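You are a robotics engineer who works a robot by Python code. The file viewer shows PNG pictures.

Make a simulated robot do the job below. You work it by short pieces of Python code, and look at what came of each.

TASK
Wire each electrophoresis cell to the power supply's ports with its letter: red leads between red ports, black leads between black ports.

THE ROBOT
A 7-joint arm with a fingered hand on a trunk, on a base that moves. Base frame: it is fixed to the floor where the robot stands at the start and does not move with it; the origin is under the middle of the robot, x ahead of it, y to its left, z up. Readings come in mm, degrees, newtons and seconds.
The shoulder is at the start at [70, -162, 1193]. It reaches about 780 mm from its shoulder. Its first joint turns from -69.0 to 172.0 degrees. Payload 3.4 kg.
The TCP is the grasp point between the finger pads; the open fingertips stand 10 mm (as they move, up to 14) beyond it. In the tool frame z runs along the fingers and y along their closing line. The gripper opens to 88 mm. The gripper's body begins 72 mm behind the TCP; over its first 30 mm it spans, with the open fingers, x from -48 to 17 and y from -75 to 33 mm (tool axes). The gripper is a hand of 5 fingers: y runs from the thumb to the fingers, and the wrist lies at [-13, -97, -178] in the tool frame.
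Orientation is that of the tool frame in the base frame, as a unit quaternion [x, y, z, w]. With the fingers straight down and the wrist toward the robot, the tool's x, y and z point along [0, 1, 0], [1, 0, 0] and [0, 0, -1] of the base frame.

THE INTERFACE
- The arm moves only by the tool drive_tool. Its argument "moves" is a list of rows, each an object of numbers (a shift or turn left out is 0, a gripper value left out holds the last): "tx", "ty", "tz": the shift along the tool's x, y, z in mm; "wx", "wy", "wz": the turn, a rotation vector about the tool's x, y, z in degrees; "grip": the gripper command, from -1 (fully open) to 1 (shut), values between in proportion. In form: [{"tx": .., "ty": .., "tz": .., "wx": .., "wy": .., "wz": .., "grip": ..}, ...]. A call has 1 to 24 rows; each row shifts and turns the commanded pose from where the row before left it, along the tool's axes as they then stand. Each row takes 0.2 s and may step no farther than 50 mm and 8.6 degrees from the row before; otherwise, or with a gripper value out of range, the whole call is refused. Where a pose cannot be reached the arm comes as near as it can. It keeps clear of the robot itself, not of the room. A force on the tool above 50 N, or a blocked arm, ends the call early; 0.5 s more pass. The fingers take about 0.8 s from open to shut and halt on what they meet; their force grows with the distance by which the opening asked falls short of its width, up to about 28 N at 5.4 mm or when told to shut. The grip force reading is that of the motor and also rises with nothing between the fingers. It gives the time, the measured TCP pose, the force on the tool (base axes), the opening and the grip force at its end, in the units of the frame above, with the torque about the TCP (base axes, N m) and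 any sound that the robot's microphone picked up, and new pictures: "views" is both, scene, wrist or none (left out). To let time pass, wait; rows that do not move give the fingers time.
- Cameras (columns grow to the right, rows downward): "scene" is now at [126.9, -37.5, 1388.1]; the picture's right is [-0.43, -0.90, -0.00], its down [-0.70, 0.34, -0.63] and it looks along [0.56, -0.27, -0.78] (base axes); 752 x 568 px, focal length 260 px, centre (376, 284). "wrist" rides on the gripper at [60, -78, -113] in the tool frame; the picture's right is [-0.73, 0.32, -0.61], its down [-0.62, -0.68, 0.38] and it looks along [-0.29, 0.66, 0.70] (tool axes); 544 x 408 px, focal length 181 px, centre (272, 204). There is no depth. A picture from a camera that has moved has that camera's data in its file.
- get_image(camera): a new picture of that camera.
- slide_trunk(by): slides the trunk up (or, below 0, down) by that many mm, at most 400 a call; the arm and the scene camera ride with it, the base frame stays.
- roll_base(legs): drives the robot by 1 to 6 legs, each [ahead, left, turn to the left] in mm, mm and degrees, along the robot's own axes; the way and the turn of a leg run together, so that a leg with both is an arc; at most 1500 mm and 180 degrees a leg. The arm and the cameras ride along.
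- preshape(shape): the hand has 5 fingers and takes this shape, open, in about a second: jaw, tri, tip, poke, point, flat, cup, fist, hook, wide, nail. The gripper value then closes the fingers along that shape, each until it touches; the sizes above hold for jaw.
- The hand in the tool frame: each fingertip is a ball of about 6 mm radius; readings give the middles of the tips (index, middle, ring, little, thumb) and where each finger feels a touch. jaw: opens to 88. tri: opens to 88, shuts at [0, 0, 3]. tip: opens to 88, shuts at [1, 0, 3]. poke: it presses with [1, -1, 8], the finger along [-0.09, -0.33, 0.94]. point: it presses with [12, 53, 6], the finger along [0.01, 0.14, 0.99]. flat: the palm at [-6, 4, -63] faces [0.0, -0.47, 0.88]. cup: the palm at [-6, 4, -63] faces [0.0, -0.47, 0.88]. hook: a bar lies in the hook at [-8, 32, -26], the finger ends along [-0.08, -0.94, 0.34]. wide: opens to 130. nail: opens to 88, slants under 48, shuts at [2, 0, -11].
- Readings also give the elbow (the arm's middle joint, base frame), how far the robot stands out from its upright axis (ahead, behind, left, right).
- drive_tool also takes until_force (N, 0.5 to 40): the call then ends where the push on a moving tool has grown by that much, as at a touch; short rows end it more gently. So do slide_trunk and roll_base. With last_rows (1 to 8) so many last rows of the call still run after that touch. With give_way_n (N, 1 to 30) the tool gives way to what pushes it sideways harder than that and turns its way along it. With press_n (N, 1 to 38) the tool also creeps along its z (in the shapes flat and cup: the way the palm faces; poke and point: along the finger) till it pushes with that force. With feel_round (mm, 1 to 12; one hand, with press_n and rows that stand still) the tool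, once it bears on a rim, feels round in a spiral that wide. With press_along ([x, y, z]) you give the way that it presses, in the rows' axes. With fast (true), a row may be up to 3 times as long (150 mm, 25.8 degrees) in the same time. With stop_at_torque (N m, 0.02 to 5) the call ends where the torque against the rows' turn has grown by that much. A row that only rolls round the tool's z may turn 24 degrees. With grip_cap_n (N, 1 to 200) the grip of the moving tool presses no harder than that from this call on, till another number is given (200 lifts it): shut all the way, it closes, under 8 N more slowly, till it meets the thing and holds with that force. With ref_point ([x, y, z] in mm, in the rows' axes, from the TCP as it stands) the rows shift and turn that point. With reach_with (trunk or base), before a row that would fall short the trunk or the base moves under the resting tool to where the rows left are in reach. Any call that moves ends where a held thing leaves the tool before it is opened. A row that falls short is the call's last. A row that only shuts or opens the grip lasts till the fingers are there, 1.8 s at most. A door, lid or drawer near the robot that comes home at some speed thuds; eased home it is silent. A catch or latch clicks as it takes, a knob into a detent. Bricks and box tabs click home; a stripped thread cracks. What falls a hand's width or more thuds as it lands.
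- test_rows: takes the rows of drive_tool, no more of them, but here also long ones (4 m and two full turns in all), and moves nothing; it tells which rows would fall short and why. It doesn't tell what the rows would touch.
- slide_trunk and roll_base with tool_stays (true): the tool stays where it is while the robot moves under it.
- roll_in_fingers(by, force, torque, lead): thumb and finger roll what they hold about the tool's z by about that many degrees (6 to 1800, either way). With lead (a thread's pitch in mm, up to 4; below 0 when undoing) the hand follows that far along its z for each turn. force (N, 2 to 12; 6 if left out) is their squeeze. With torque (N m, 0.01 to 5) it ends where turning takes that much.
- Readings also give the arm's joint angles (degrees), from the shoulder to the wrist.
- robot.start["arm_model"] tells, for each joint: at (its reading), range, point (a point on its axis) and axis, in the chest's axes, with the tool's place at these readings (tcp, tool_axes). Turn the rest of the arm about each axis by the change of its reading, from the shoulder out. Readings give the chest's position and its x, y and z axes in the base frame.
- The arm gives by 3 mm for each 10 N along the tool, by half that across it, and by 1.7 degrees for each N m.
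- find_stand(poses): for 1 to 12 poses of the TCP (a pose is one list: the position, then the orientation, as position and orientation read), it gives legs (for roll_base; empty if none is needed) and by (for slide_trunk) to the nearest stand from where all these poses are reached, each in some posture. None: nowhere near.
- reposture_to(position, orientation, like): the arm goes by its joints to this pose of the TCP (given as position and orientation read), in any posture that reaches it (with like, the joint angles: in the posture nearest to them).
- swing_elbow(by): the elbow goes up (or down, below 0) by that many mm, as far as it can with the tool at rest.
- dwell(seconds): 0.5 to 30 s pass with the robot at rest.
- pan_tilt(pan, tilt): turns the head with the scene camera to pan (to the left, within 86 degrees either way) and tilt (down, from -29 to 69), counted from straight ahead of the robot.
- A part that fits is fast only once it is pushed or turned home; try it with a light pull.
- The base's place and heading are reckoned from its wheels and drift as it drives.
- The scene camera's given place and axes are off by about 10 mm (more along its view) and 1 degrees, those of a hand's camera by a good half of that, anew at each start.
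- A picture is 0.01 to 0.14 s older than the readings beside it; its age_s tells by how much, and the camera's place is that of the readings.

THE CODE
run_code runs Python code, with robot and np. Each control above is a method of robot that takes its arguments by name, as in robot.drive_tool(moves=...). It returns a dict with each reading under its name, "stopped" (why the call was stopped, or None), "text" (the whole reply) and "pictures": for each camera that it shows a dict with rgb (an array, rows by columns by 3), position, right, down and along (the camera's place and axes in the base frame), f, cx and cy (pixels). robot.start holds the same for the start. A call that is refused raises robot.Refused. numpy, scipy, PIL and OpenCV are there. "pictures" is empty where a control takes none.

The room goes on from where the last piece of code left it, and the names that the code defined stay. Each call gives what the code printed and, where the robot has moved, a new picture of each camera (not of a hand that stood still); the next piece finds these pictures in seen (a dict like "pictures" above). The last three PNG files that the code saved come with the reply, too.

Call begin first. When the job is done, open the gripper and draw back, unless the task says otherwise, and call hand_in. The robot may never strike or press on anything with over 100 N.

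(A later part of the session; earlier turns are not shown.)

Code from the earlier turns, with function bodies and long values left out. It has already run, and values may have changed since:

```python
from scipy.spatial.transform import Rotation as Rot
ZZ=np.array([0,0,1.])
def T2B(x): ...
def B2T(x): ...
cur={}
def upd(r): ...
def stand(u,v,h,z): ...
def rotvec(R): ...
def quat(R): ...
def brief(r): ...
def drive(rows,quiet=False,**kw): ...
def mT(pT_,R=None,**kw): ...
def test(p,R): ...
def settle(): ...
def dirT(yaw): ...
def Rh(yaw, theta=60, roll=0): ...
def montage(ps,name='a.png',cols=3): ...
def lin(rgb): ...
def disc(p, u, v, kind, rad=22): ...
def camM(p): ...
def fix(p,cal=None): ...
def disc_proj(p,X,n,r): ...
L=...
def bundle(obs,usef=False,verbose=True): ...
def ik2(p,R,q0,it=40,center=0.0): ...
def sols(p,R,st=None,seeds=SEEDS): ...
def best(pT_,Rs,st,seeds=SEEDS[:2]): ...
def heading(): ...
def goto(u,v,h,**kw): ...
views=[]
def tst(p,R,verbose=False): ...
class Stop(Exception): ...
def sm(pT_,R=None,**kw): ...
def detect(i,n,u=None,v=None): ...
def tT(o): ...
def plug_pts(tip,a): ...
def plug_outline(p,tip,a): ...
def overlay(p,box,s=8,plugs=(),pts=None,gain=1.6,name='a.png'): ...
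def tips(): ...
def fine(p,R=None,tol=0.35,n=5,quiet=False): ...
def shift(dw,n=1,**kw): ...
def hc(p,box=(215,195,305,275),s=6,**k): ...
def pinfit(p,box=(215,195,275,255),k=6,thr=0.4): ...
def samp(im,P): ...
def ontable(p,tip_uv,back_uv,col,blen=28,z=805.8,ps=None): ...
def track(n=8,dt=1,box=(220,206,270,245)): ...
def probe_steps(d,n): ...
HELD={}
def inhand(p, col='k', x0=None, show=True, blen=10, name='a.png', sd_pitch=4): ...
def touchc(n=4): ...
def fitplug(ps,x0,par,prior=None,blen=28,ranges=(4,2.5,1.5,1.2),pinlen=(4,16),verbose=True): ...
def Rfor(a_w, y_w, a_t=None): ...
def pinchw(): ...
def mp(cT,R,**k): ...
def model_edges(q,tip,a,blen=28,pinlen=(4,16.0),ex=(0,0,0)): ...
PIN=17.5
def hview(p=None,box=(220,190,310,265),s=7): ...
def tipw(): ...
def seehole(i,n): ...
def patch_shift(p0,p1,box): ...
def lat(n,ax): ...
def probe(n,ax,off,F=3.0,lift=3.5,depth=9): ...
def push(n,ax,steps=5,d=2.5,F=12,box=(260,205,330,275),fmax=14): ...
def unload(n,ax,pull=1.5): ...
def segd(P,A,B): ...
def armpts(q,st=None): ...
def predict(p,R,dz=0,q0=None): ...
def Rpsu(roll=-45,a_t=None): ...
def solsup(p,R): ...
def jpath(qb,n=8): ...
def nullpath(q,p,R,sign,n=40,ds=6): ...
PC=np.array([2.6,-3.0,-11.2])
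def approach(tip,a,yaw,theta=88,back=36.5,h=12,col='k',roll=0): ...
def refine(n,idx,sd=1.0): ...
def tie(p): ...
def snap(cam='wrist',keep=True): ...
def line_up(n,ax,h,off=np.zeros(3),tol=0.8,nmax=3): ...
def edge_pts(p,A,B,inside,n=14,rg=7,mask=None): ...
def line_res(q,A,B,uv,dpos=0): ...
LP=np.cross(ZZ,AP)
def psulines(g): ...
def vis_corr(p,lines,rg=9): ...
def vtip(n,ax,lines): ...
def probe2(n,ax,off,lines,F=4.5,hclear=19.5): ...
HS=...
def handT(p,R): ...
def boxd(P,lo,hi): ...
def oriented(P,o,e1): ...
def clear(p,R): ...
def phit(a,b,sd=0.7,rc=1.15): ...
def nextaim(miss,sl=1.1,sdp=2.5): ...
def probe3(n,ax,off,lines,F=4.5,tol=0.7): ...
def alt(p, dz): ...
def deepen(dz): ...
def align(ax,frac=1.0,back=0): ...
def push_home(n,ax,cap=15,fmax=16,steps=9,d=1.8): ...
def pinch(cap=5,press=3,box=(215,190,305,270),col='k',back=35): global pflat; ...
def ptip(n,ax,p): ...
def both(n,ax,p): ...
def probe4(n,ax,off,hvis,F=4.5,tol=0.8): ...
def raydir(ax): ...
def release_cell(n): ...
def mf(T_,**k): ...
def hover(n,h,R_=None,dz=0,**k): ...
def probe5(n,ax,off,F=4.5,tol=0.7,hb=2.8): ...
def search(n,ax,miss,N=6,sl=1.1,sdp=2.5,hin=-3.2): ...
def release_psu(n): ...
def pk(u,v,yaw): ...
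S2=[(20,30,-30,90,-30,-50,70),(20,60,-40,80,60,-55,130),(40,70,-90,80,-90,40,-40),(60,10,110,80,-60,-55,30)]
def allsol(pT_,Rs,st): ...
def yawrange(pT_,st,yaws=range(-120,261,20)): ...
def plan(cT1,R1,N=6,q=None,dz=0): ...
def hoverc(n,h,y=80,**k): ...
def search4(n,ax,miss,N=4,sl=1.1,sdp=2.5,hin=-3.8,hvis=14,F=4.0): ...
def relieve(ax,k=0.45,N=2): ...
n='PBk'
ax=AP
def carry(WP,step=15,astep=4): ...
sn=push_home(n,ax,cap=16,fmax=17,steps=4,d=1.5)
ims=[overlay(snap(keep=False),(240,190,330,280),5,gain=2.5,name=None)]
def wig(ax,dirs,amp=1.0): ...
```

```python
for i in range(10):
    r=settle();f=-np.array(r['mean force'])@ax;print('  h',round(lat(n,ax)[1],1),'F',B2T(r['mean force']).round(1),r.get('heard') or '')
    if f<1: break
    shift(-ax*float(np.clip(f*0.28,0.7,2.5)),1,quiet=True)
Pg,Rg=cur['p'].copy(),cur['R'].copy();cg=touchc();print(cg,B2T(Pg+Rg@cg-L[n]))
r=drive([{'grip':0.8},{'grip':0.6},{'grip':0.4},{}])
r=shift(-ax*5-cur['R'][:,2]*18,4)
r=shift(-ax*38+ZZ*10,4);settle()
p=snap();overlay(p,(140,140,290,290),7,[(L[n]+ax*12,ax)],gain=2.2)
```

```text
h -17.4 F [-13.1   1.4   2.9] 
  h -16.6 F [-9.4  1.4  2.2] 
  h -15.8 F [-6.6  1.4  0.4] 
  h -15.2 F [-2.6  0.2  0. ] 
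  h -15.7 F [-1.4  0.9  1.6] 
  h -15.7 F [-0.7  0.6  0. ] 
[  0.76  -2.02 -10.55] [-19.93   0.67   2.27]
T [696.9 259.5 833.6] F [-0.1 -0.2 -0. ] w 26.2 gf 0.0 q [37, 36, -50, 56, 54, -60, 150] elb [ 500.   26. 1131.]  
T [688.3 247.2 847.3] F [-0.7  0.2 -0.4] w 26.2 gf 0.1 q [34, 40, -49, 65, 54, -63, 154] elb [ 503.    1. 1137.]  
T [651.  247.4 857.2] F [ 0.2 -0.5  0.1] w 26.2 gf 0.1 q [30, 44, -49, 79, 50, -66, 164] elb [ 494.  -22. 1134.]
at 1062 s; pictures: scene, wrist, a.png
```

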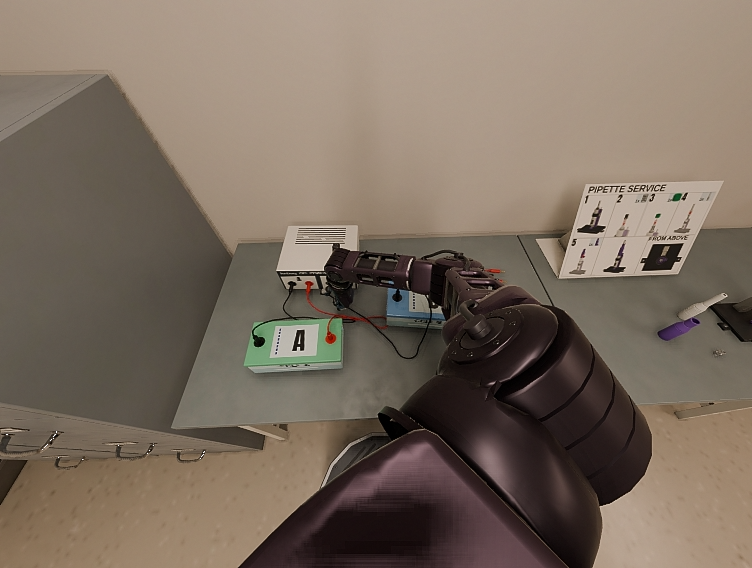

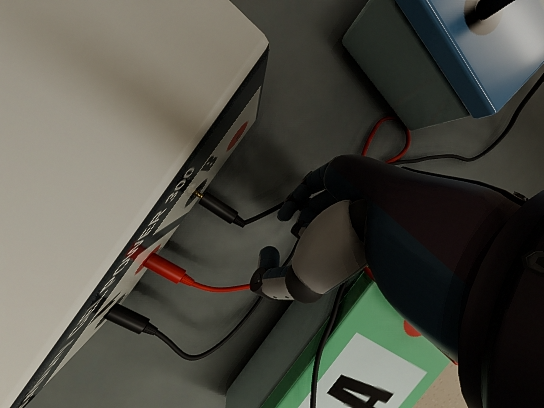

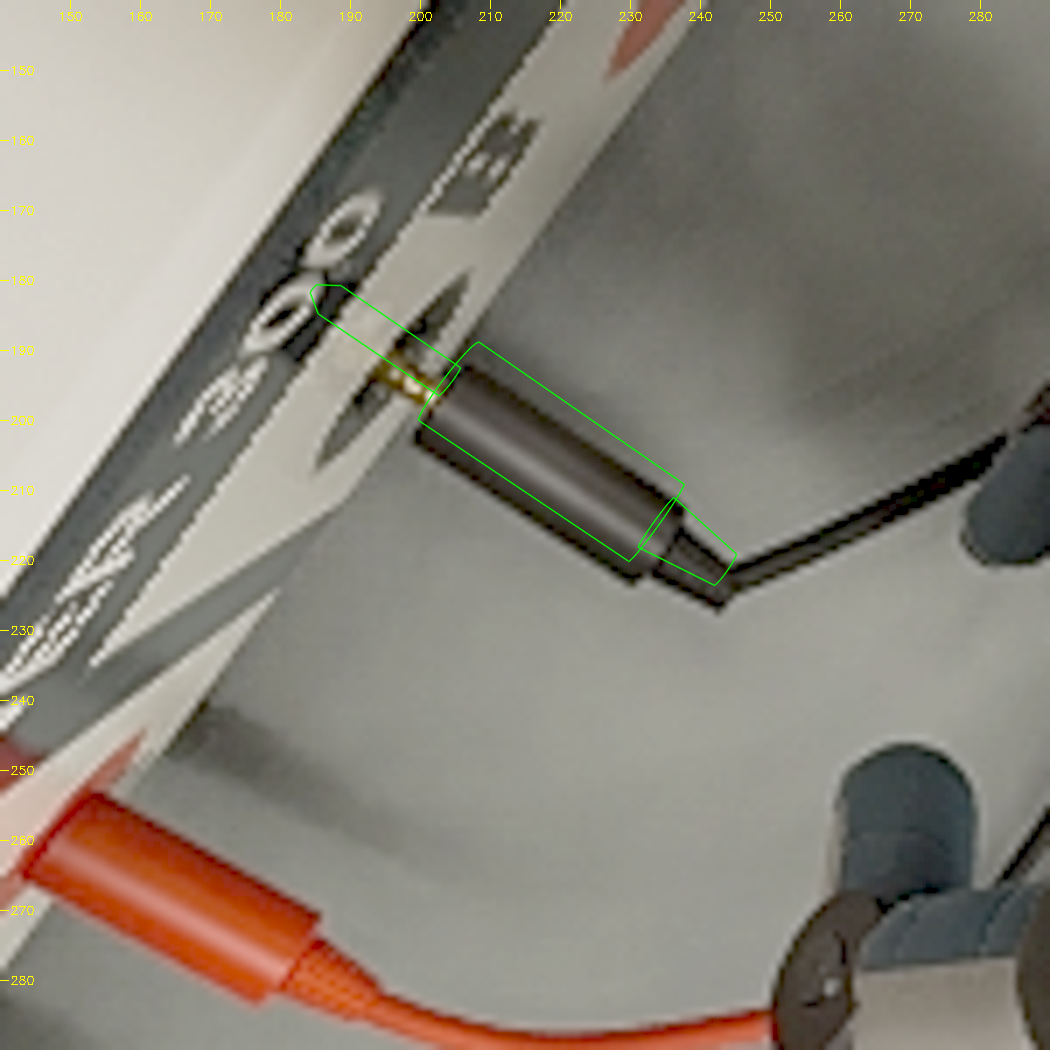

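```python
axisoff=(Pg+Rg@cg-L[n]);axisoff-=ax*(axisoff@ax)
a_t=np.array([1,-0.11,0.11]);a_t/=np.linalg.norm(a_t);R_=Rpsu(-45,a_t);c_t=np.array([2.7,-1.8,-11.2])
p_=L[n]+axisoff-ax*26.5-R_@c_t
print(clear(p_,R_),clear(p_+ax*8,R_))
sm(B2T(p_-ax*12-R_[:,2]*20),R_,grip=0.45,step=15);sm(B2T(p_-R_[:,2]*14),R_,step=8);sm(B2T(p_),R_,step=4);settle()
if np.linalg.norm(cur['p']-p_)>1.2: sm(B2T(p_),R_);settle()
p=snap();print(cur['touch']);overlay(p,(220,180,330,290),8,[(L[n]+axisoff+ax*12.5,ax)],tips()[[0,4]],gain=2.5)
```

```text
{'table': (24, 1), 'psu': (12, 14), 'cellA': (59, 10), 'PAr': (42, 13)} {'table': (24, 1), 'psu': (4, 14), 'PAr': (42, 13)}
T [672.4 247.9 845.9] F [ 1.1 -0.  -0.4] w 25.0 gf 0.1 q [33, 40, -48, 67, 56, -66, 158] elb [ 496.    2. 1131.]  
   err [-1.4  1.  -1.9] [-0.  -0.4 -0. ]
T [688.2 251.1 846.4] F [-0.4 -0.3 -0.6] w 25.0 gf 0.2 q [36, 38, -47, 60, 57, -66, 153] elb [ 502.   15. 1132.]  
   err [1.6 0.5 2.9] [ 0.   0.5 -0.1]
T [686.6 259.3 831.1] F [-0.  -0.2  0.8] w 25.0 gf 0.1 q [37, 35, -48, 55, 56, -64, 152] elb [ 495.   32. 1130.]  
   err [-1.9 -1.  -2.4] [0.  0.1 0.1]
T [689.9 260.6 833.1] F [-0.3 -0.5 -0.3] w 25.0 gf 0.1 q [37, 35, -48, 54, 56, -64, 151] elb [ 500.   34. 1130.]  
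   err [ 1.4  0.4 -0.4] [-0.1  0.  -0. ]
[[2.7, 4.5, -10.2], None, None, None, [-0.3, -7.9, -10.8]]
at 1066 s; pictures: scene, wrist, a.png
```

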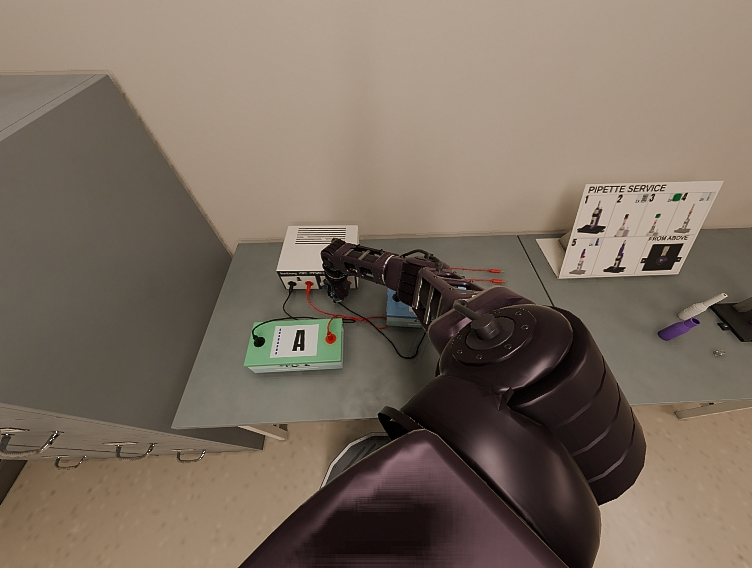

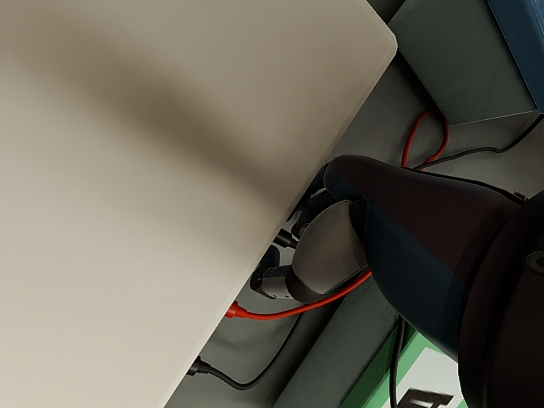

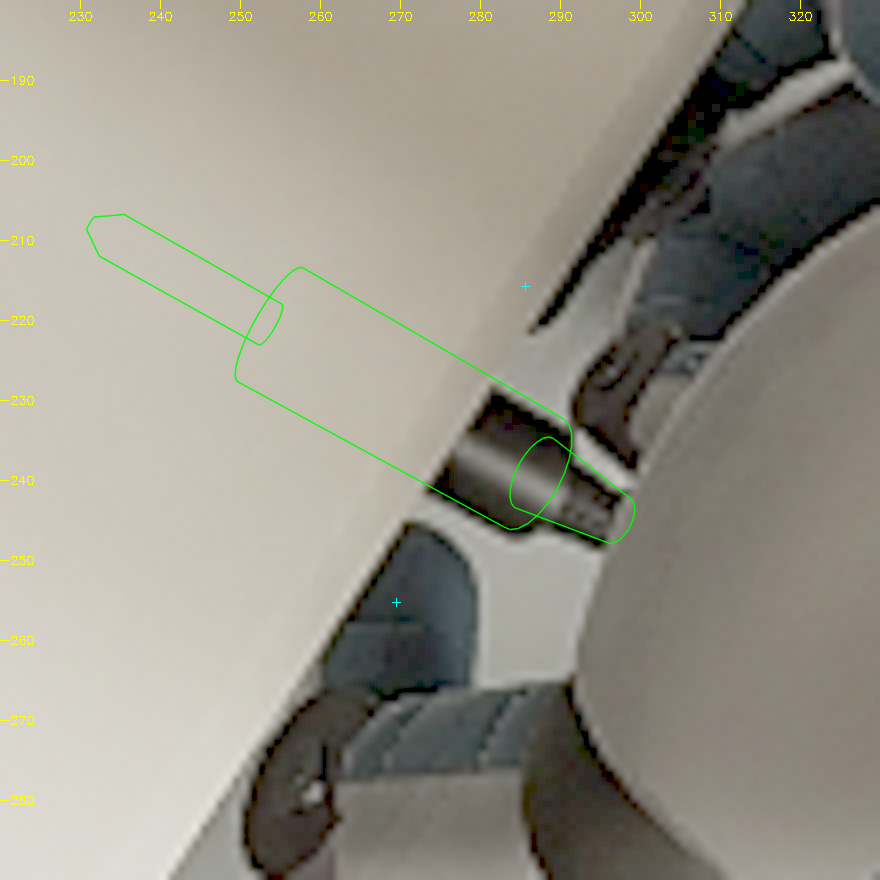

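```python
r=drive([{'grip':1},{},{}],grip_cap_n=5);r=drive([{'grip':1},{},{}],grip_cap_n=10)
HELD['c']=touchc();HELD['a']=cur['R'].T@ax;HELD['tip']=cur['R'].T@(L[n]+ax*12.5-cur['p']);HELD['tip']=HELD['c']+HELD['a']*((HELD['tip']-HELD['c'])@HELD['a']);print(HELD['tip'],HELD['c'])
relieve(ax)
sn=push_home(n,ax,cap=15,fmax=16,steps=7,d=1.8);print(sn,clear(cur['p'],cur['R']),cur['touch'])
overlay(snap(keep=False),(240,190,330,280),9,gain=2.5)
```

```text
T [689.7 260.6 833.2] F [-0.1 -0.3 -0.2] w 6.0 gf 4.8 q [37, 35, -48, 54, 56, -64, 151] elb [ 496.   33. 1131.]  ['touch: [[3.1, 2.9, -10.1], -, -, -, [1.7, -9.4, -10.2]]']
T [689.7 260.7 833.2] F [-0.5 -0.4  0. ] w 5.5 gf 9.6 q [37, 35, -48, 54, 56, -64, 151] elb [ 496.   33. 1131.]  ['touch: [[2.9, 3.5, -9.6], -, -, -, [2.4, -8.9, -11.4]]']
[39.83 -6.98 -6.41] [  2.6   -2.89 -10.57]
relieved [-0.  -0.2  0.5] h -12.5  [[3.3, 2.3, -9.7], None, None, None, [2.0, -9.1, -10.8]]
at [0.1 1.7 2.2] h -13.1 F [-2.9  0.   0.3] tq [0.   0.   0.02]  w 4.3 15.4 [3.2, 3.0, -10.0] [1.8, -8.0, -10.7]
at [0.1 2.2 3.5] h -14.7 F [-6.8 -0.8 -0.5] tq [-0.01  0.1  -0.  ]  w 4.3 14.8 [3.0, 3.1, -9.7] [0.9, -8.9, -10.1]
at [0.1 2.  2.8] h -16.2 F [-8.  -0.6  0.4] tq [0.02 0.07 0.  ]  w 4.0 14.8 [2.8, 3.0, -10.2] [1.0, -7.2, -11.0]
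at [0.  1.1 2.6] h -15.8 F [-9.1 -1.2  0.1] tq [0.01 0.1  0.01]  w 4.0 14.9 [2.9, 2.7, -10.4] [0.3, -7.3, -11.0]
at [0.  1.1 2.3] h -17.2 F [-11.2  -1.5   0.9] tq [0.02 0.12 0.02]  w 4.2 15.0 [3.2, 3.0, -10.0] [0.2, -8.0, -10.5]
at [0.  1.3 2.8] h -20.1 F [-9.  -1.2  0.5] tq [0.02 0.12 0.01] snap w 4.2 15.6 [3.0, 2.9, -10.5] [0.3, -7.7, -11.8]
at [0.  1.4 2.5] h -20.6 F [-9.1 -1.6 -0.2] tq [ 0.02  0.1  -0.  ]  w 4.2 14.8 [2.6, 3.4, -10.0] [0.7, -8.0, -11.0]
True {'table': (24, 1), 'psu': (3, 14), 'PAr': (42, 13)} [[2.6, 3.4, -10.0], None, None, None, [0.7, -8.0, -11.0]]
at 1080 s; pictures: scene, wrist, a.png
```

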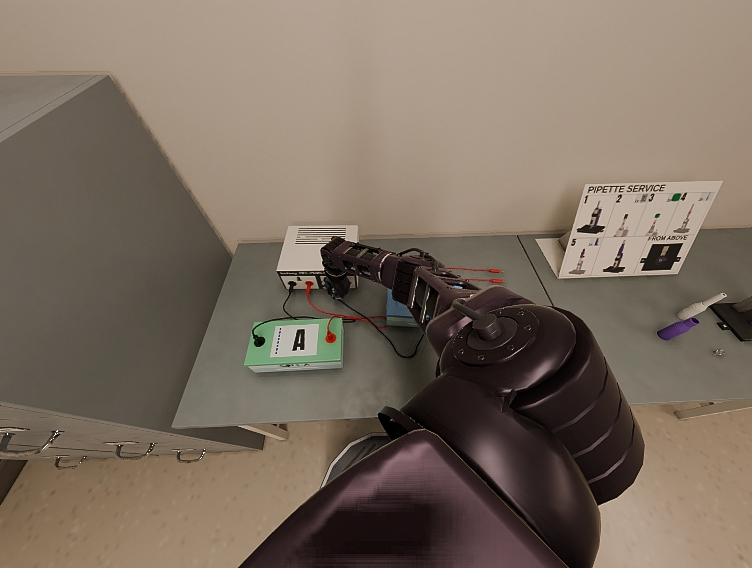

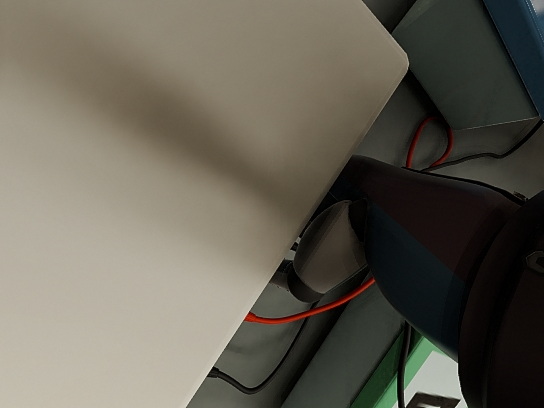

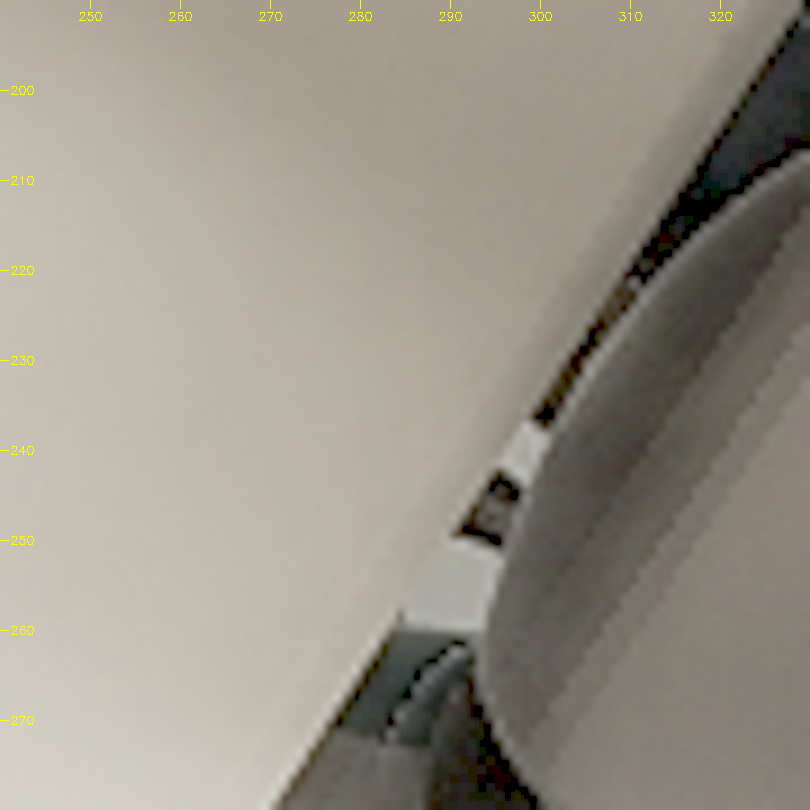

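```python
r=shift(ax*1.0,1,quiet=True);r=settle();print(B2T(r['mean force']),lat(n,ax)[1],r['touch'])
release_psu(n)
p=views[-1];overlay(p,(140,140,290,290),7,[(L[n]+ax*PIN,ax)],gain=2.2)
```

```text
[-9.2  -1.28  0.38] -20.711526946235185 [[3.3, 2.8, -9.7], None, None, None, [0.9, -8.2, -11.0]]
  h -20.7 F [-9.  -1.7  0.2] 
  h -20.1 F [-5.9 -1.2  0.1] 
  h -20.2 F [-4.  -1.6  0.1] 
  h -19.6 F [-1.3 -1.8  0. ] 
  h -18.8 F [ 0.9 -1.6  0.5] 
  h -18.6 F [ 2.1 -1.1  1.2] 
T [695.9 259.4 832.8] F [0.5 0.  1.1] w 26.1 gf 0.2 q [39, 34, -50, 52, 57, -63, 151] elb [ 498.   39. 1134.]  
T [688.6 244.7 850.4] F [-0.4 -0.3  0.2] w 26.1 gf 0.0 q [36, 40, -49, 63, 57, -66, 155] elb [ 502.    5. 1137.]  
T [648.3 247.7 872.5] F [-0.6  0.6  0.2] w 26.1 gf 0.0 q [32, 44, -48, 79, 54, -71, 167] elb [ 498.  -23. 1142.]
at 1092 s; pictures: scene, wrist, a.png
```

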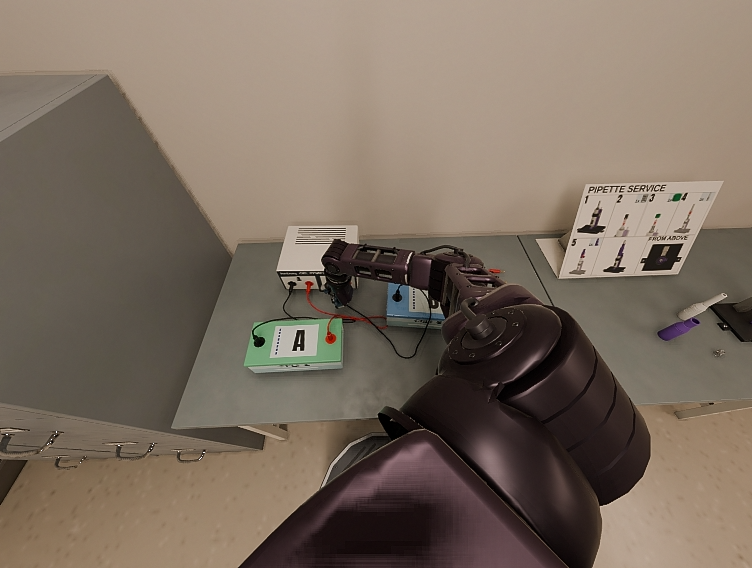

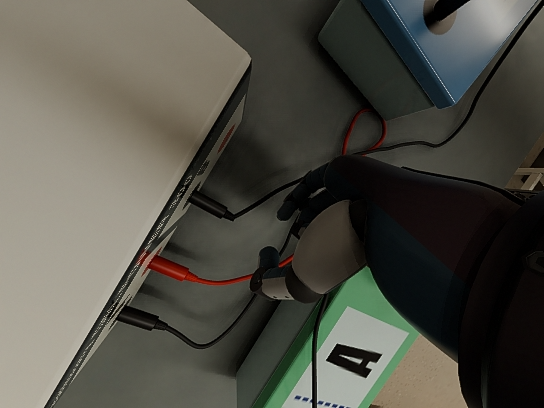

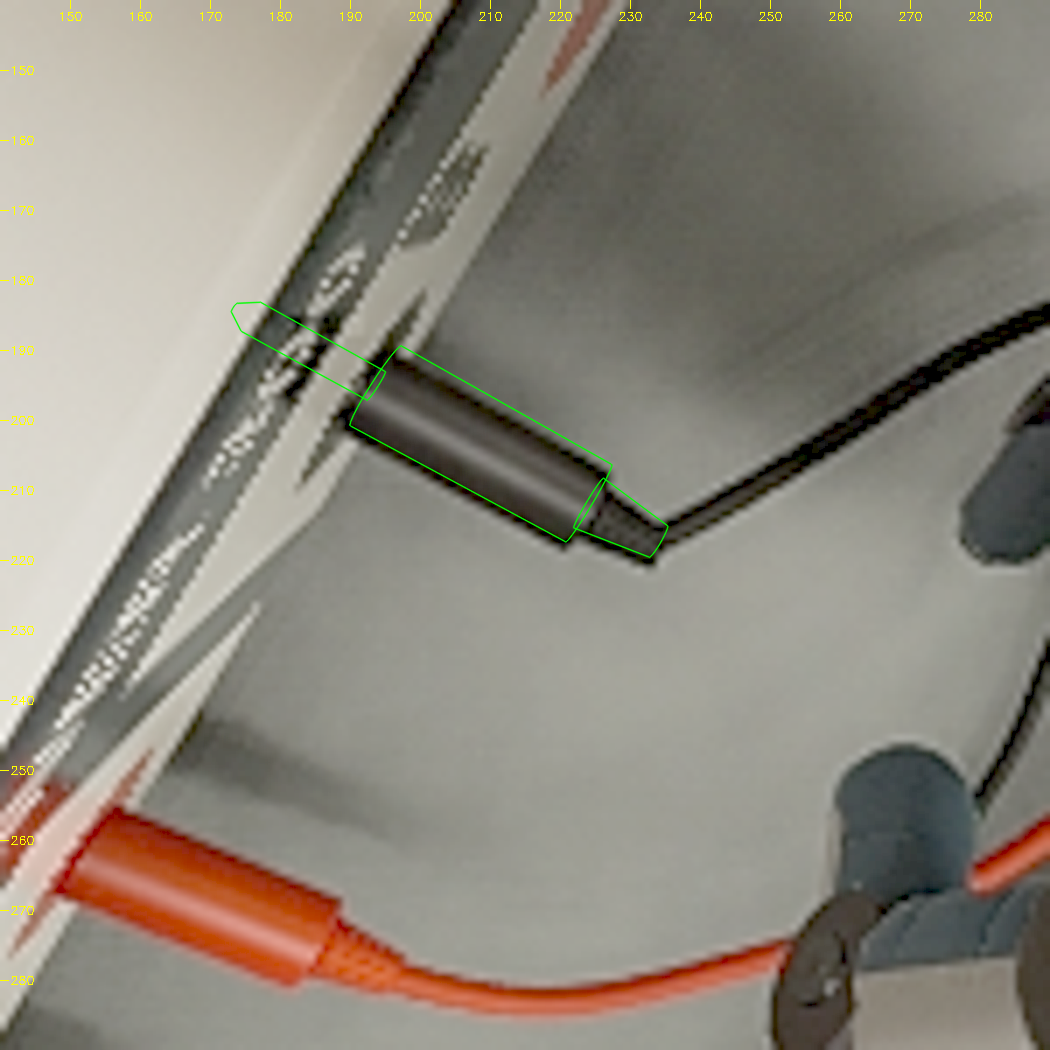

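```python
sm([635,220,970],Rh(10,88,-42),quiet=True);print(cur['joint angles'])
HELD['a']=np.array([1.,0,0]);HELD['tip']=np.array([39,-3,-11.]);HELD['c']=np.array([2.6,-3,-11.])
def yr(pT_,st,yaws):
    out=[]
    for y in yaws:
        o=allsol(pT_,[('',Rh(y,88))],st)
        neg=max([int(m) for m,l,q,e in o if q[5]<0]+[-99]);pos=max([int(m) for m,l,q,e in o if q[5]>0]+[-99])
        out.append(f'{y}:{neg}/{pos}'.replace('-99','--'))
    return ' '.join(out)
for s_ in [(110,0,45,1300),(110,-40,40,1300),(110,-40,40,1380),(110,-80,40,1340)]:
    print(s_,'r1',yr((726,-305,795),stand(*s_),[82]),'r2',yr((771,-311,795),stand(*s_),[82]),'PBr',max([m for m,l,q,e in allsol((700,208,832),[('',Rpsu(-45))],stand(*s_)) if q[5]<0]+[-99]))
    for pT_ in [(620,-300,795),(520,-280,795)]:
        print('  ',pT_,yr(pT_,stand(*s_),[-60,-40,-20,0,120,140,160,180]))
```

```text
[42.4, 60.5, -58.0, 98.0, 67.7, -76.8, 155.8]
(110, 0, 45, 1300) r1 82:25/25 r2 82:-12/-- PBr 22.0
   (620, -300, 795) -60:11/11 -40:22/20 -20:26/25 0:21/30 120:24/24 140:21/21 160:-7/-10 180:--/--
   (520, -280, 795) -60:18/26 -40:20/26 -20:15/25 0:12/23 120:23/13 140:21/16 160:18/32 180:17/27
(110, -40, 40, 1300) r1 82:35/21 r2 82:13/-- PBr 2.0
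   (620, -300, 795) -60:11/11 -40:23/16 -20:18/18 0:14/20 120:28/22 140:25/36 160:21/21 180:1/1
   (520, -280, 795) -60:18/19 -40:13/18 -20:9/16 0:7/14 120:25/-- 140:23/19 160:22/39 180:23/40
(110, -40, 40, 1380) r1 82:--/-- r2 82:--/-- PBr -99
   (620, -300, 795) -60:--/-- -40:--/-- -20:15/15 0:18/29 120:18/18 140:--/-- 160:--/-- 180:--/--
   (520, -280, 795) -60:20/24 -40:14/25 -20:9/25 0:7/24 120:19/25 140:27/30 160:22/27 180:16/16
(110, -80, 40, 1340) r1 82:28/14 r2 82:-1/-- PBr -99
   (620, -300, 795) -60:0/0 -40:21/16 -20:15/20 0:11/22 120:26/38 140:29/32 160:17/17 180:-11/--
   (520, -280, 795) -60:14/21 -40:9/20 -20:6/18 0:4/16 120:22/-- 140:30/20 160:29/41 180:25/42
at 1093 s; pictures: scene, wrist
```

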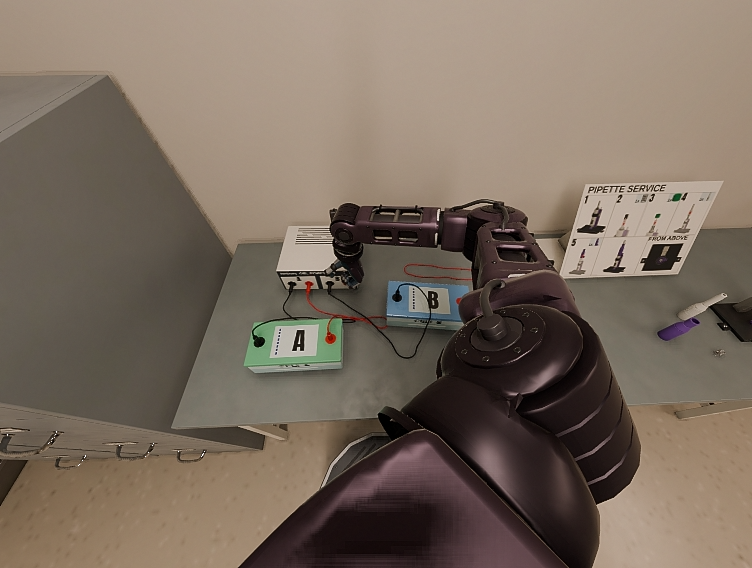

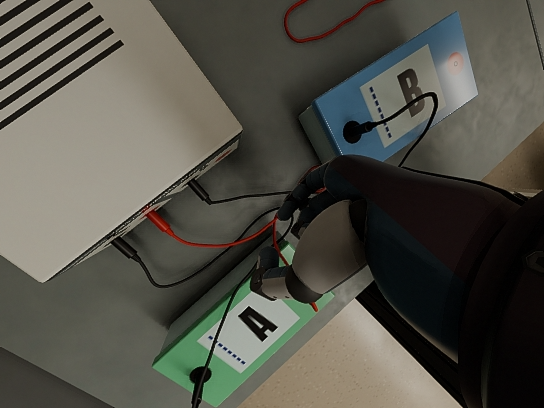

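```python
R_=Rh(60,70,5);print(predict(T2B((640,130,1010)),R_)[:3]);sm((640,130,1010),R_)
r=upd(robot.swing_elbow(by=-150));brief(r)
R_=Rh(75,70,20);print(predict(T2B((640,100,1020)),R_)[:3]);sm((640,100,1020),R_)
print(cur['stands out'])
goto(105,-50,40);settle();p=snap()
for n_ in ('PBr','Br'):
    try: seehole(len(views)-1,n_)
    except Exception as e: print(n_,'x')
```

```text
(array([ 57.,  74., -91., 127.,  18., -81., 145.]), np.float64(36.8), array([ 526., -119., 1267.]))
T [ 639.4  134.  1004. ] F [ 0.4 -0.   0.6] w 26.1 gf 0.1 q [92, 64, -138, 124, 21, -81, 163] elb [ 554.  -66. 1332.]  
   err [-0.6  4.  -6. ] [-0.2  0.1  0.2]
T [ 639.6  133.7 1004.3] F [ 0.3  0.  -0.5] w 26.1 gf 0.1 q [92, 64, -138, 124, 21, -81, 163] elb [ 555.  -67. 1332.]  ['out of reach, approached as far as the arm can: row 1']
(array([  88.,   73., -143.,  129.,   -7.,  -81.,  154.]), np.float64(20.5), array([ 535., -117., 1319.]))
NOT MOVED (640, 100, 1020) row 2, 3, 4 (row 2: joint 3, 6 at its end (1 is at the shoulder); short by 8.0 mm and 6.0 degrees; another posture of the arm reaches the last pose; with reach_with the robot looks for a place from which the rows are in reach)
Traceback (most recent call last):
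  File "code167", line 3, in <module>
    R_=Rh(75,70,20);print(predict(T2B((640,100,1020)),R_)[:3]);sm((640,100,1020),R_)
                                                               ~~^^^^^^^^^^^^^^^^^^^
  File "code21", line 7, in sm
    print('NOT MOVED',pT_,t['would fall short']);raise Stop()
                                                 ^^^^^^^^^^^^
Stop
at 1096 s; pictures: scene, wrist
```

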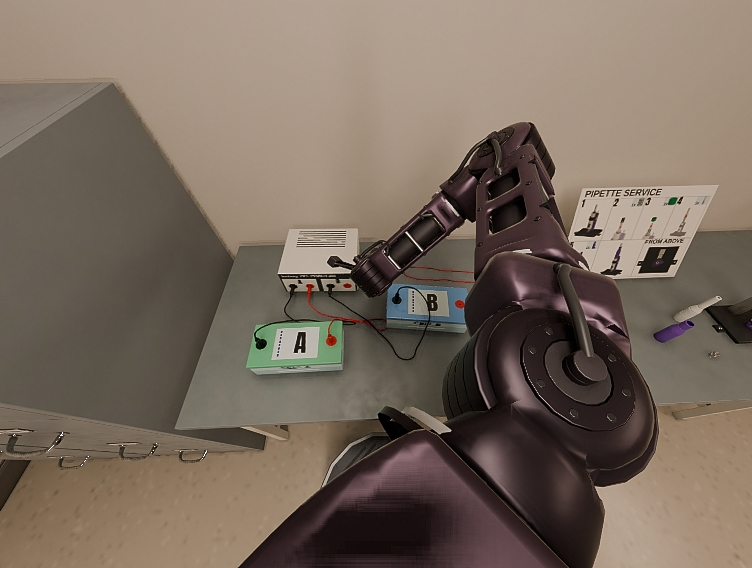

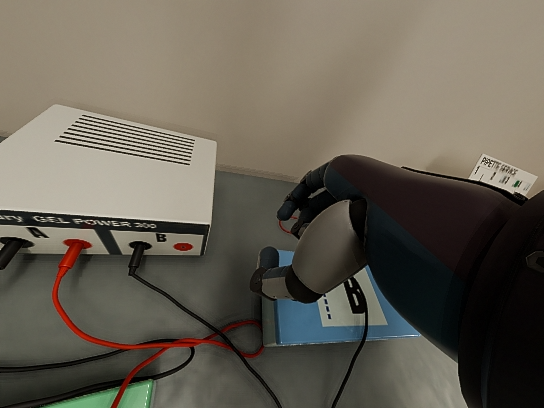

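```python
pt=(640,100,1040);Rt=Rh(78,75,25)
S=sols(T2B(pt),Rt,None,S2+[(-30,30,0,120,-40,-60,80)])
for s_ in S: print(s_)
qb=[s_ for s_ in S if s_[1][5]<0 and s_[1][0]<0][0][1];jpath(qb,10)
print(cur['trunk travel left (down, up)'])
```

```text
(12.0, array([-18.,  20.,  13., 132., -18., -68.,  59.]), array([ 293.,  -94., 1063.]))
(12.0, array([-16.,  15.,  16., 132., -17., -66.,  52.]), array([ 279.,  -72., 1053.]))
(12.0, array([-17.,  19.,  14., 132., -18., -67.,  57.]), array([ 290.,  -89., 1060.]))
tcp [ 640.  132. 1006.] cam [ 572.  192. 1125.] elb [ 556.  -70. 1330.] wr [ 508.  124. 1160.]
tcp [ 604.  217. 1006.] cam [ 525.  251. 1130.] elb [ 561.  -43. 1300.] wr [ 484.  167. 1163.]
tcp [ 559.  290. 1017.] cam [ 477.  296. 1142.] elb [ 557.  -22. 1262.] wr [ 458.  202. 1169.]
tcp [ 521.  345. 1038.] cam [ 439.  325. 1161.] elb [ 544.   -8. 1220.] wr [ 436.  227. 1179.]
tcp [ 502.  380. 1065.] cam [ 418.  339. 1182.] elb [ 522.   -3. 1178.] wr [ 423.  240. 1190.]
tcp [ 507.  390. 1089.] cam [ 418.  339. 1198.] elb [ 490.   -7. 1137.] wr [ 424.  240. 1198.]
tcp [ 537.  371. 1101.] cam [ 437.  324. 1202.] elb [ 450.  -19. 1103.] wr [ 435.  225. 1198.]
tcp [ 581.  318. 1093.] cam [ 469.  291. 1189.] elb [ 402.  -39. 1077.] wr [ 452.  193. 1189.]
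tcp [ 620.  226. 1067.] cam [ 501.  235. 1158.] elb [ 349.  -65. 1063.] wr [ 467.  143. 1171.]
tcp [ 637.  100. 1038.] cam [ 523.  154. 1119.] elb [ 291.  -94. 1063.] wr [ 470.   76. 1151.]
[-831.0, 109.0]
at 1096 s; pictures: none, as the robot has not moved
```

```python
r=upd(robot.slide_trunk(by=70));brief(r)
pt=(650,120,1080);Rt=Rh(75,75,25)
S=sols(T2B(pt),Rt,None,[(-20,30,0,120,-30,-60,70)]);print(S)
try:
    r=upd(robot.reposture_to(position=T2B(pt).tolist(),orientation=Rot.from_matrix(Rt).as_quat().tolist(),like=S[0][1].tolist()));brief(r)
except robot.Refused as e: print('refused',e)
```

```text
T [ 640.8  133.2 1074.9] F [ 0.1 -0.5 -0.5] w 26.1 gf 0.0 q [94, 64, -140, 124, 22, -81, 164] elb [ 555.  -63. 1403.]  
[(16.0, array([-13.,  16.,   9., 124., -25., -65.,  62.]), array([ 293.,  -62., 1118.]))]
T [ 650.5  120.1 1081.2] F [0.  0.2 0. ] w 26.4 gf 0.0 q [-13, 16, 9, 124, -26, -65, 62] elb [ 292.  -61. 1122.]
at 1101 s; pictures: scene, wrist
```

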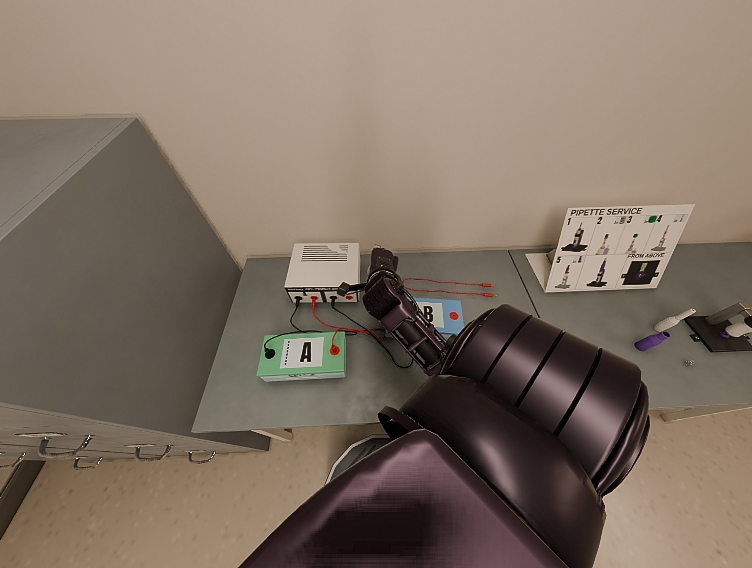

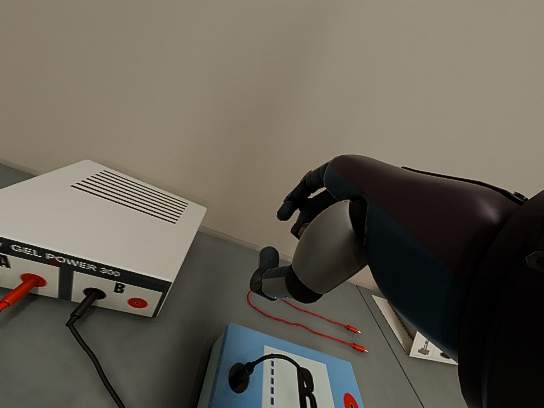

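```python
goto(105,-50,40);settle();p=snap()
for n_ in ('PBr','Br'):
    try: seehole(len(views)-1,n_)
    except Exception as e: print(n_,'x')
for pT_,R_,dz in [((680,-200,1060),Rh(80,80,15),0),((720,-300,1010),Rh(82,88,0),0),((726,-305,890),Rh(82,88),-120),((726,-305,795),Rh(82,88),-120),((771,-311,795),Rh(82,88),-140)]:
    print(pT_,predict(T2B(pT_),R_,dz)[:4],clear(T2B(pT_),R_))
```

```text
T [ 652.6  -56.2 1080.2] F [-0.1  0.5 -0.8] w 26.4 gf 0.0 q [-13, 16, 9, 124, -26, -65, 62] elb [ 288. -222. 1124.]  
chest [ 104.66  -51.85 1415.3 ] 39.96465778675285
no disc
Br view 194 resid px [ -4.81 -10.75] area 0.51 ok False
(680, -200, 1060) (array([-31.,  36.,  29., 115.,  11., -53.,  55.]), np.float64(0.0), array([ 307., -346., 1196.]), array([ 536., -219., 1202.])) {}
(720, -300, 1010) (array([-30.,  53.,  27.,  85.,  38., -47.,  38.]), np.float64(0.0), array([ 374., -368., 1248.]), array([ 621., -305., 1187.])) {}
(726, -305, 890) (array([-29.,  54.,  26.,  83.,  40., -46.,  37.]), np.float64(0.0), array([ 379., -367., 1132.]), array([ 627., -310., 1067.])) {}
(726, -305, 795) (array([-15.,  53.,   3.,  62.,  39., -28.,  39.]), np.float64(0.0), array([ 404., -334., 1108.]), array([ 627., -310.,  972.])) {'table': (-2, 0), 'cellB': (56, 19)}
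(771, -311, 795) (array([ -2.,  56.,  -4.,  49.,  52., -28.,  24.]), np.float64(0.0), array([ 442., -311., 1098.]), array([ 672., -316.,  972.])) {'table': (-2, 0)}
at 1104 s; pictures: scene, wrist
```

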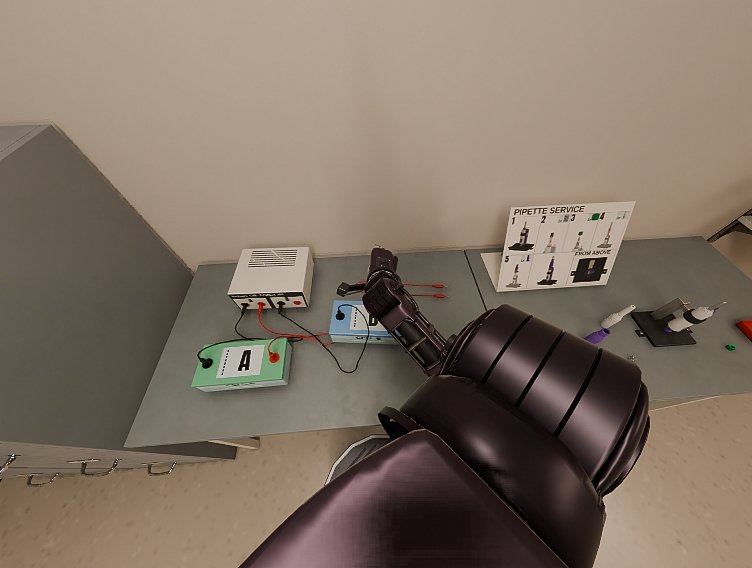

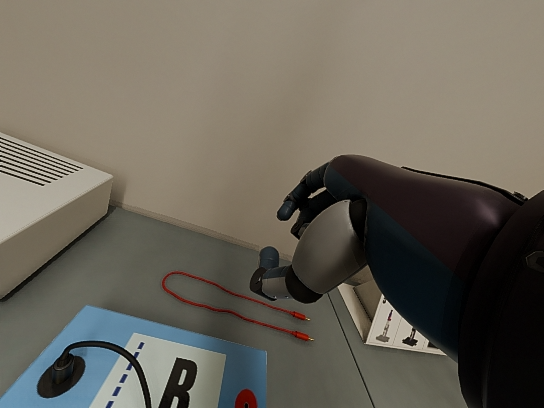

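```python
sm((680,-220,1050),Rh(80,82,12),grip=0.5);settle();p=snap();seehole(len(views)-1,'Br')
sm((725,-335,1020),Rh(82,88));settle();p=snap();seehole(len(views)-1,'Br')
r=upd(robot.slide_trunk(by=-125));brief(r);settle();p=snap()
try: seehole(len(views)-1,'Br')
except Exception as e: print(e)
overlay(p,(150,150,330,320),6,[(T2B((721,-337,805.6)),dirT(-98)),(T2B((766,-343,805.6)),dirT(-98))],gain=1.8)
```

```text
T [ 680.4 -221.3 1051.1] F [-0.5 -0.7 -0.4] w 21.6 gf 0.1 q [-33, 38, 31, 112, 15, -54, 53] elb [ 309. -351. 1207.]  
   err [ 0.4 -1.3  1.1] [ 0.1 -0.1 -0. ]
Br view 195 resid px [-9.61 -3.21] area 1.05 ok False
T [ 728.3 -335.2 1021.1] F [-0.3  0.6 -0.2] w 21.6 gf 0.1 q [-36, 58, 29, 80, 47, -42, 35] elb [ 382. -378. 1274.]  
   err [ 3.3 -0.2  1.1] [ 0.  -0.1  0. ]
no disc
T [ 728.5 -334.3  897. ] F [-0.3 -0.1  0.9] w 21.6 gf 0.0 q [-36, 58, 29, 80, 47, -42, 35] elb [ 380. -380. 1154.]  
index -1 is out of bounds for axis 0 with size 0
at 1112 s; pictures: scene, wrist, a.png
```

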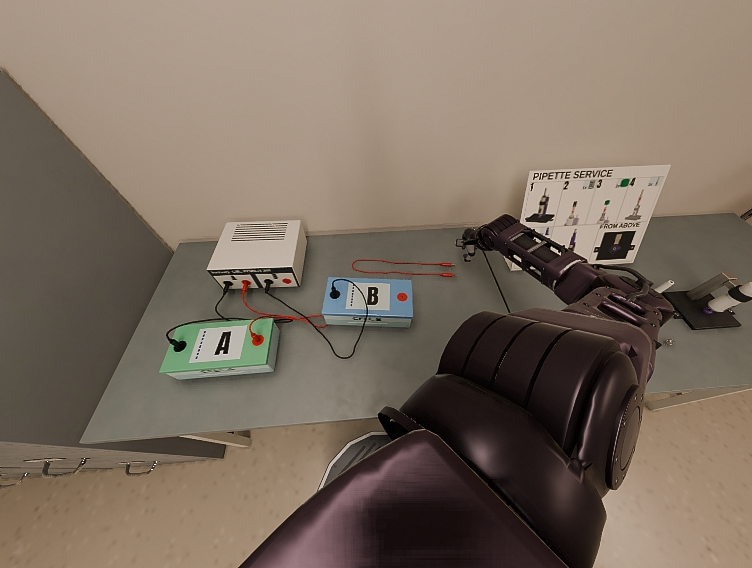

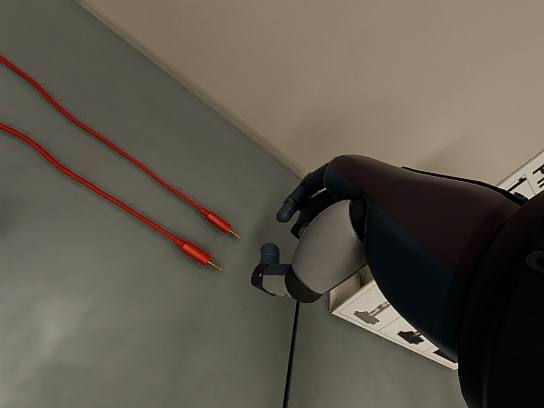

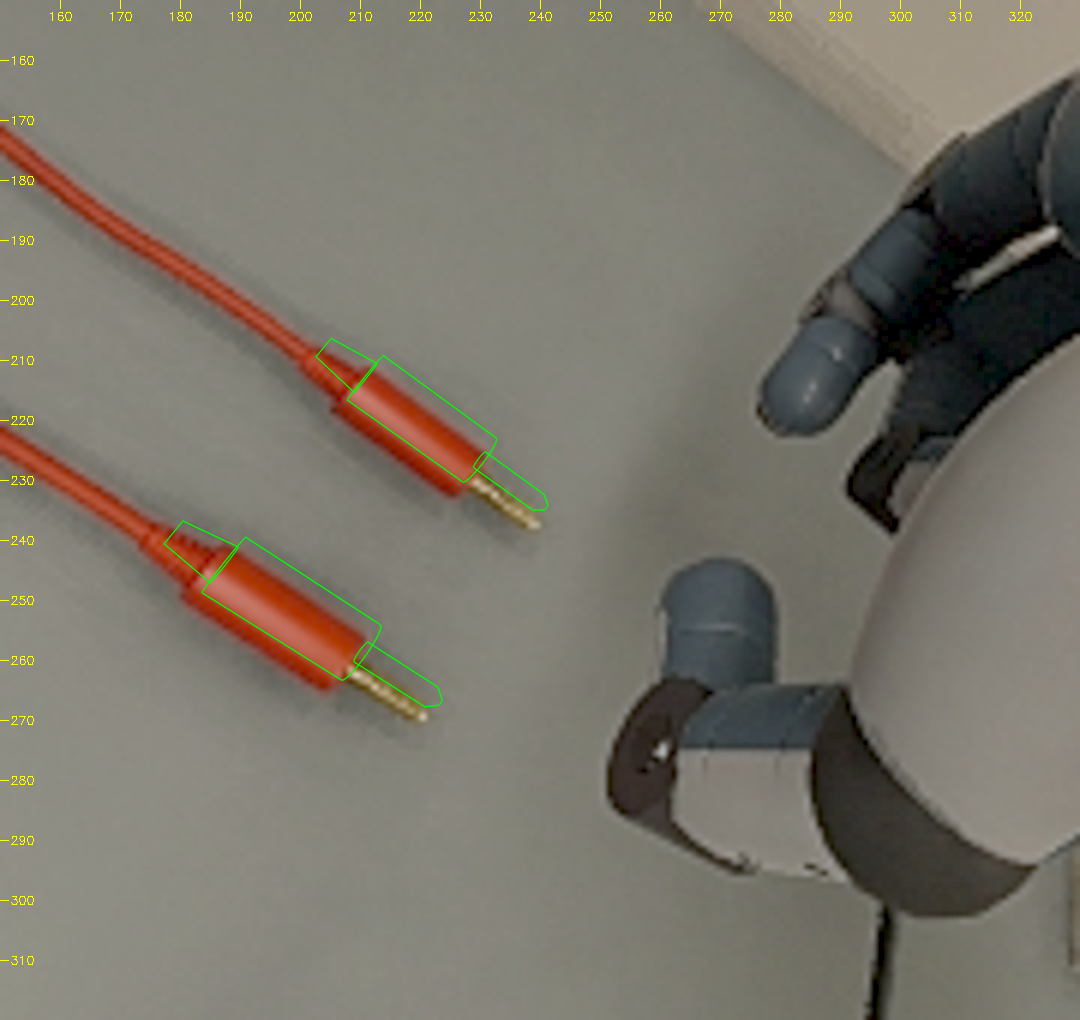

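```python
t1,a1,y1=ontable(p,(221.5,270),(174,240),'r',z=805.6,blen=20)
t2,a2,y2=ontable(p,(240,238),(201,210),'r',z=805.6,blen=20)
Rp=Rh(y1+180,88);tg=t1-a1*33-Rp@PC;print(B2T(tg),clear(tg,Rp),predict(tg,Rp)[:3])
P=handT(tg,Rp);print([(i,round(segd(x_,B2T(t2),B2T(t2-a2*55))-5.6-HS[i,3]),round(segd(x_,B2T(t1),B2T(t1-a1*55))-5.6-HS[i,3])) for i,x_ in enumerate(P)][:16])
print(HS.round(0))
overlay(p,(150,180,260,290),9,[(t1,a1),(t2,a2)],gain=1.8)
```

```text
fit med px 0.1 n [42] dims [ 0.1  -0.01 -0.62]
plug tip [ 717.42 -334.81] yaw -99.4
fit med px 0.09 n [42] dims [-0.04  0.12 -0.32]
plug tip [ 761.43 -342.11] yaw -98.7
[ 725.41 -304.91  794.32] {'table': (-3, 0), 'cellB': (54, 19)} (array([-16.,  52.,   6.,  64.,  37., -30.,  40.]), np.float64(0.0), array([ 399., -335., 1100.]))
[(0, 22, -3), (1, 8, 10), (2, 15, 28), (3, 48, 45), (4, 26, 5), (5, 6, 17), (6, 30, 8), (7, 8, 19), (8, 35, 11), (9, 17, 19), (10, 51, 45), (11, 76, 61), (12, 41, -3), (13, 58, 14), (14, 71, 32), (15, 69, 41)]
[[   3.    7.  -10.    7.]
 [   4.   20.  -17.    8.]
 [   6.   30.  -38.    9.]
 [  10.   14.  -70.   11.]
 [  -7.    5.  -28.    8.]
 [  -9.   26.  -25.    9.]
 [ -21.    3.  -33.    8.]
 [ -23.   26.  -29.    9.]
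 [ -33.    0.  -37.    8.]
 [ -37.   21.  -35.    9.]
 [ -38.   10.  -72.   11.]
 [ -36.  -10.  -90.   12.]
 [   2.  -14.  -12.    8.]
 [   3.  -32.  -18.   10.]
 [   4.  -42.  -42.   12.]
 [   3.  -30.  -68.   16.]
 [ -10.  -45. -100.   28.]
 [ -13.  -65. -135.   38.]
 [ -13.  -97. -178.   45.]
 [  62.  -82. -118.   18.]]
at 1112 s; pictures: a.png
```

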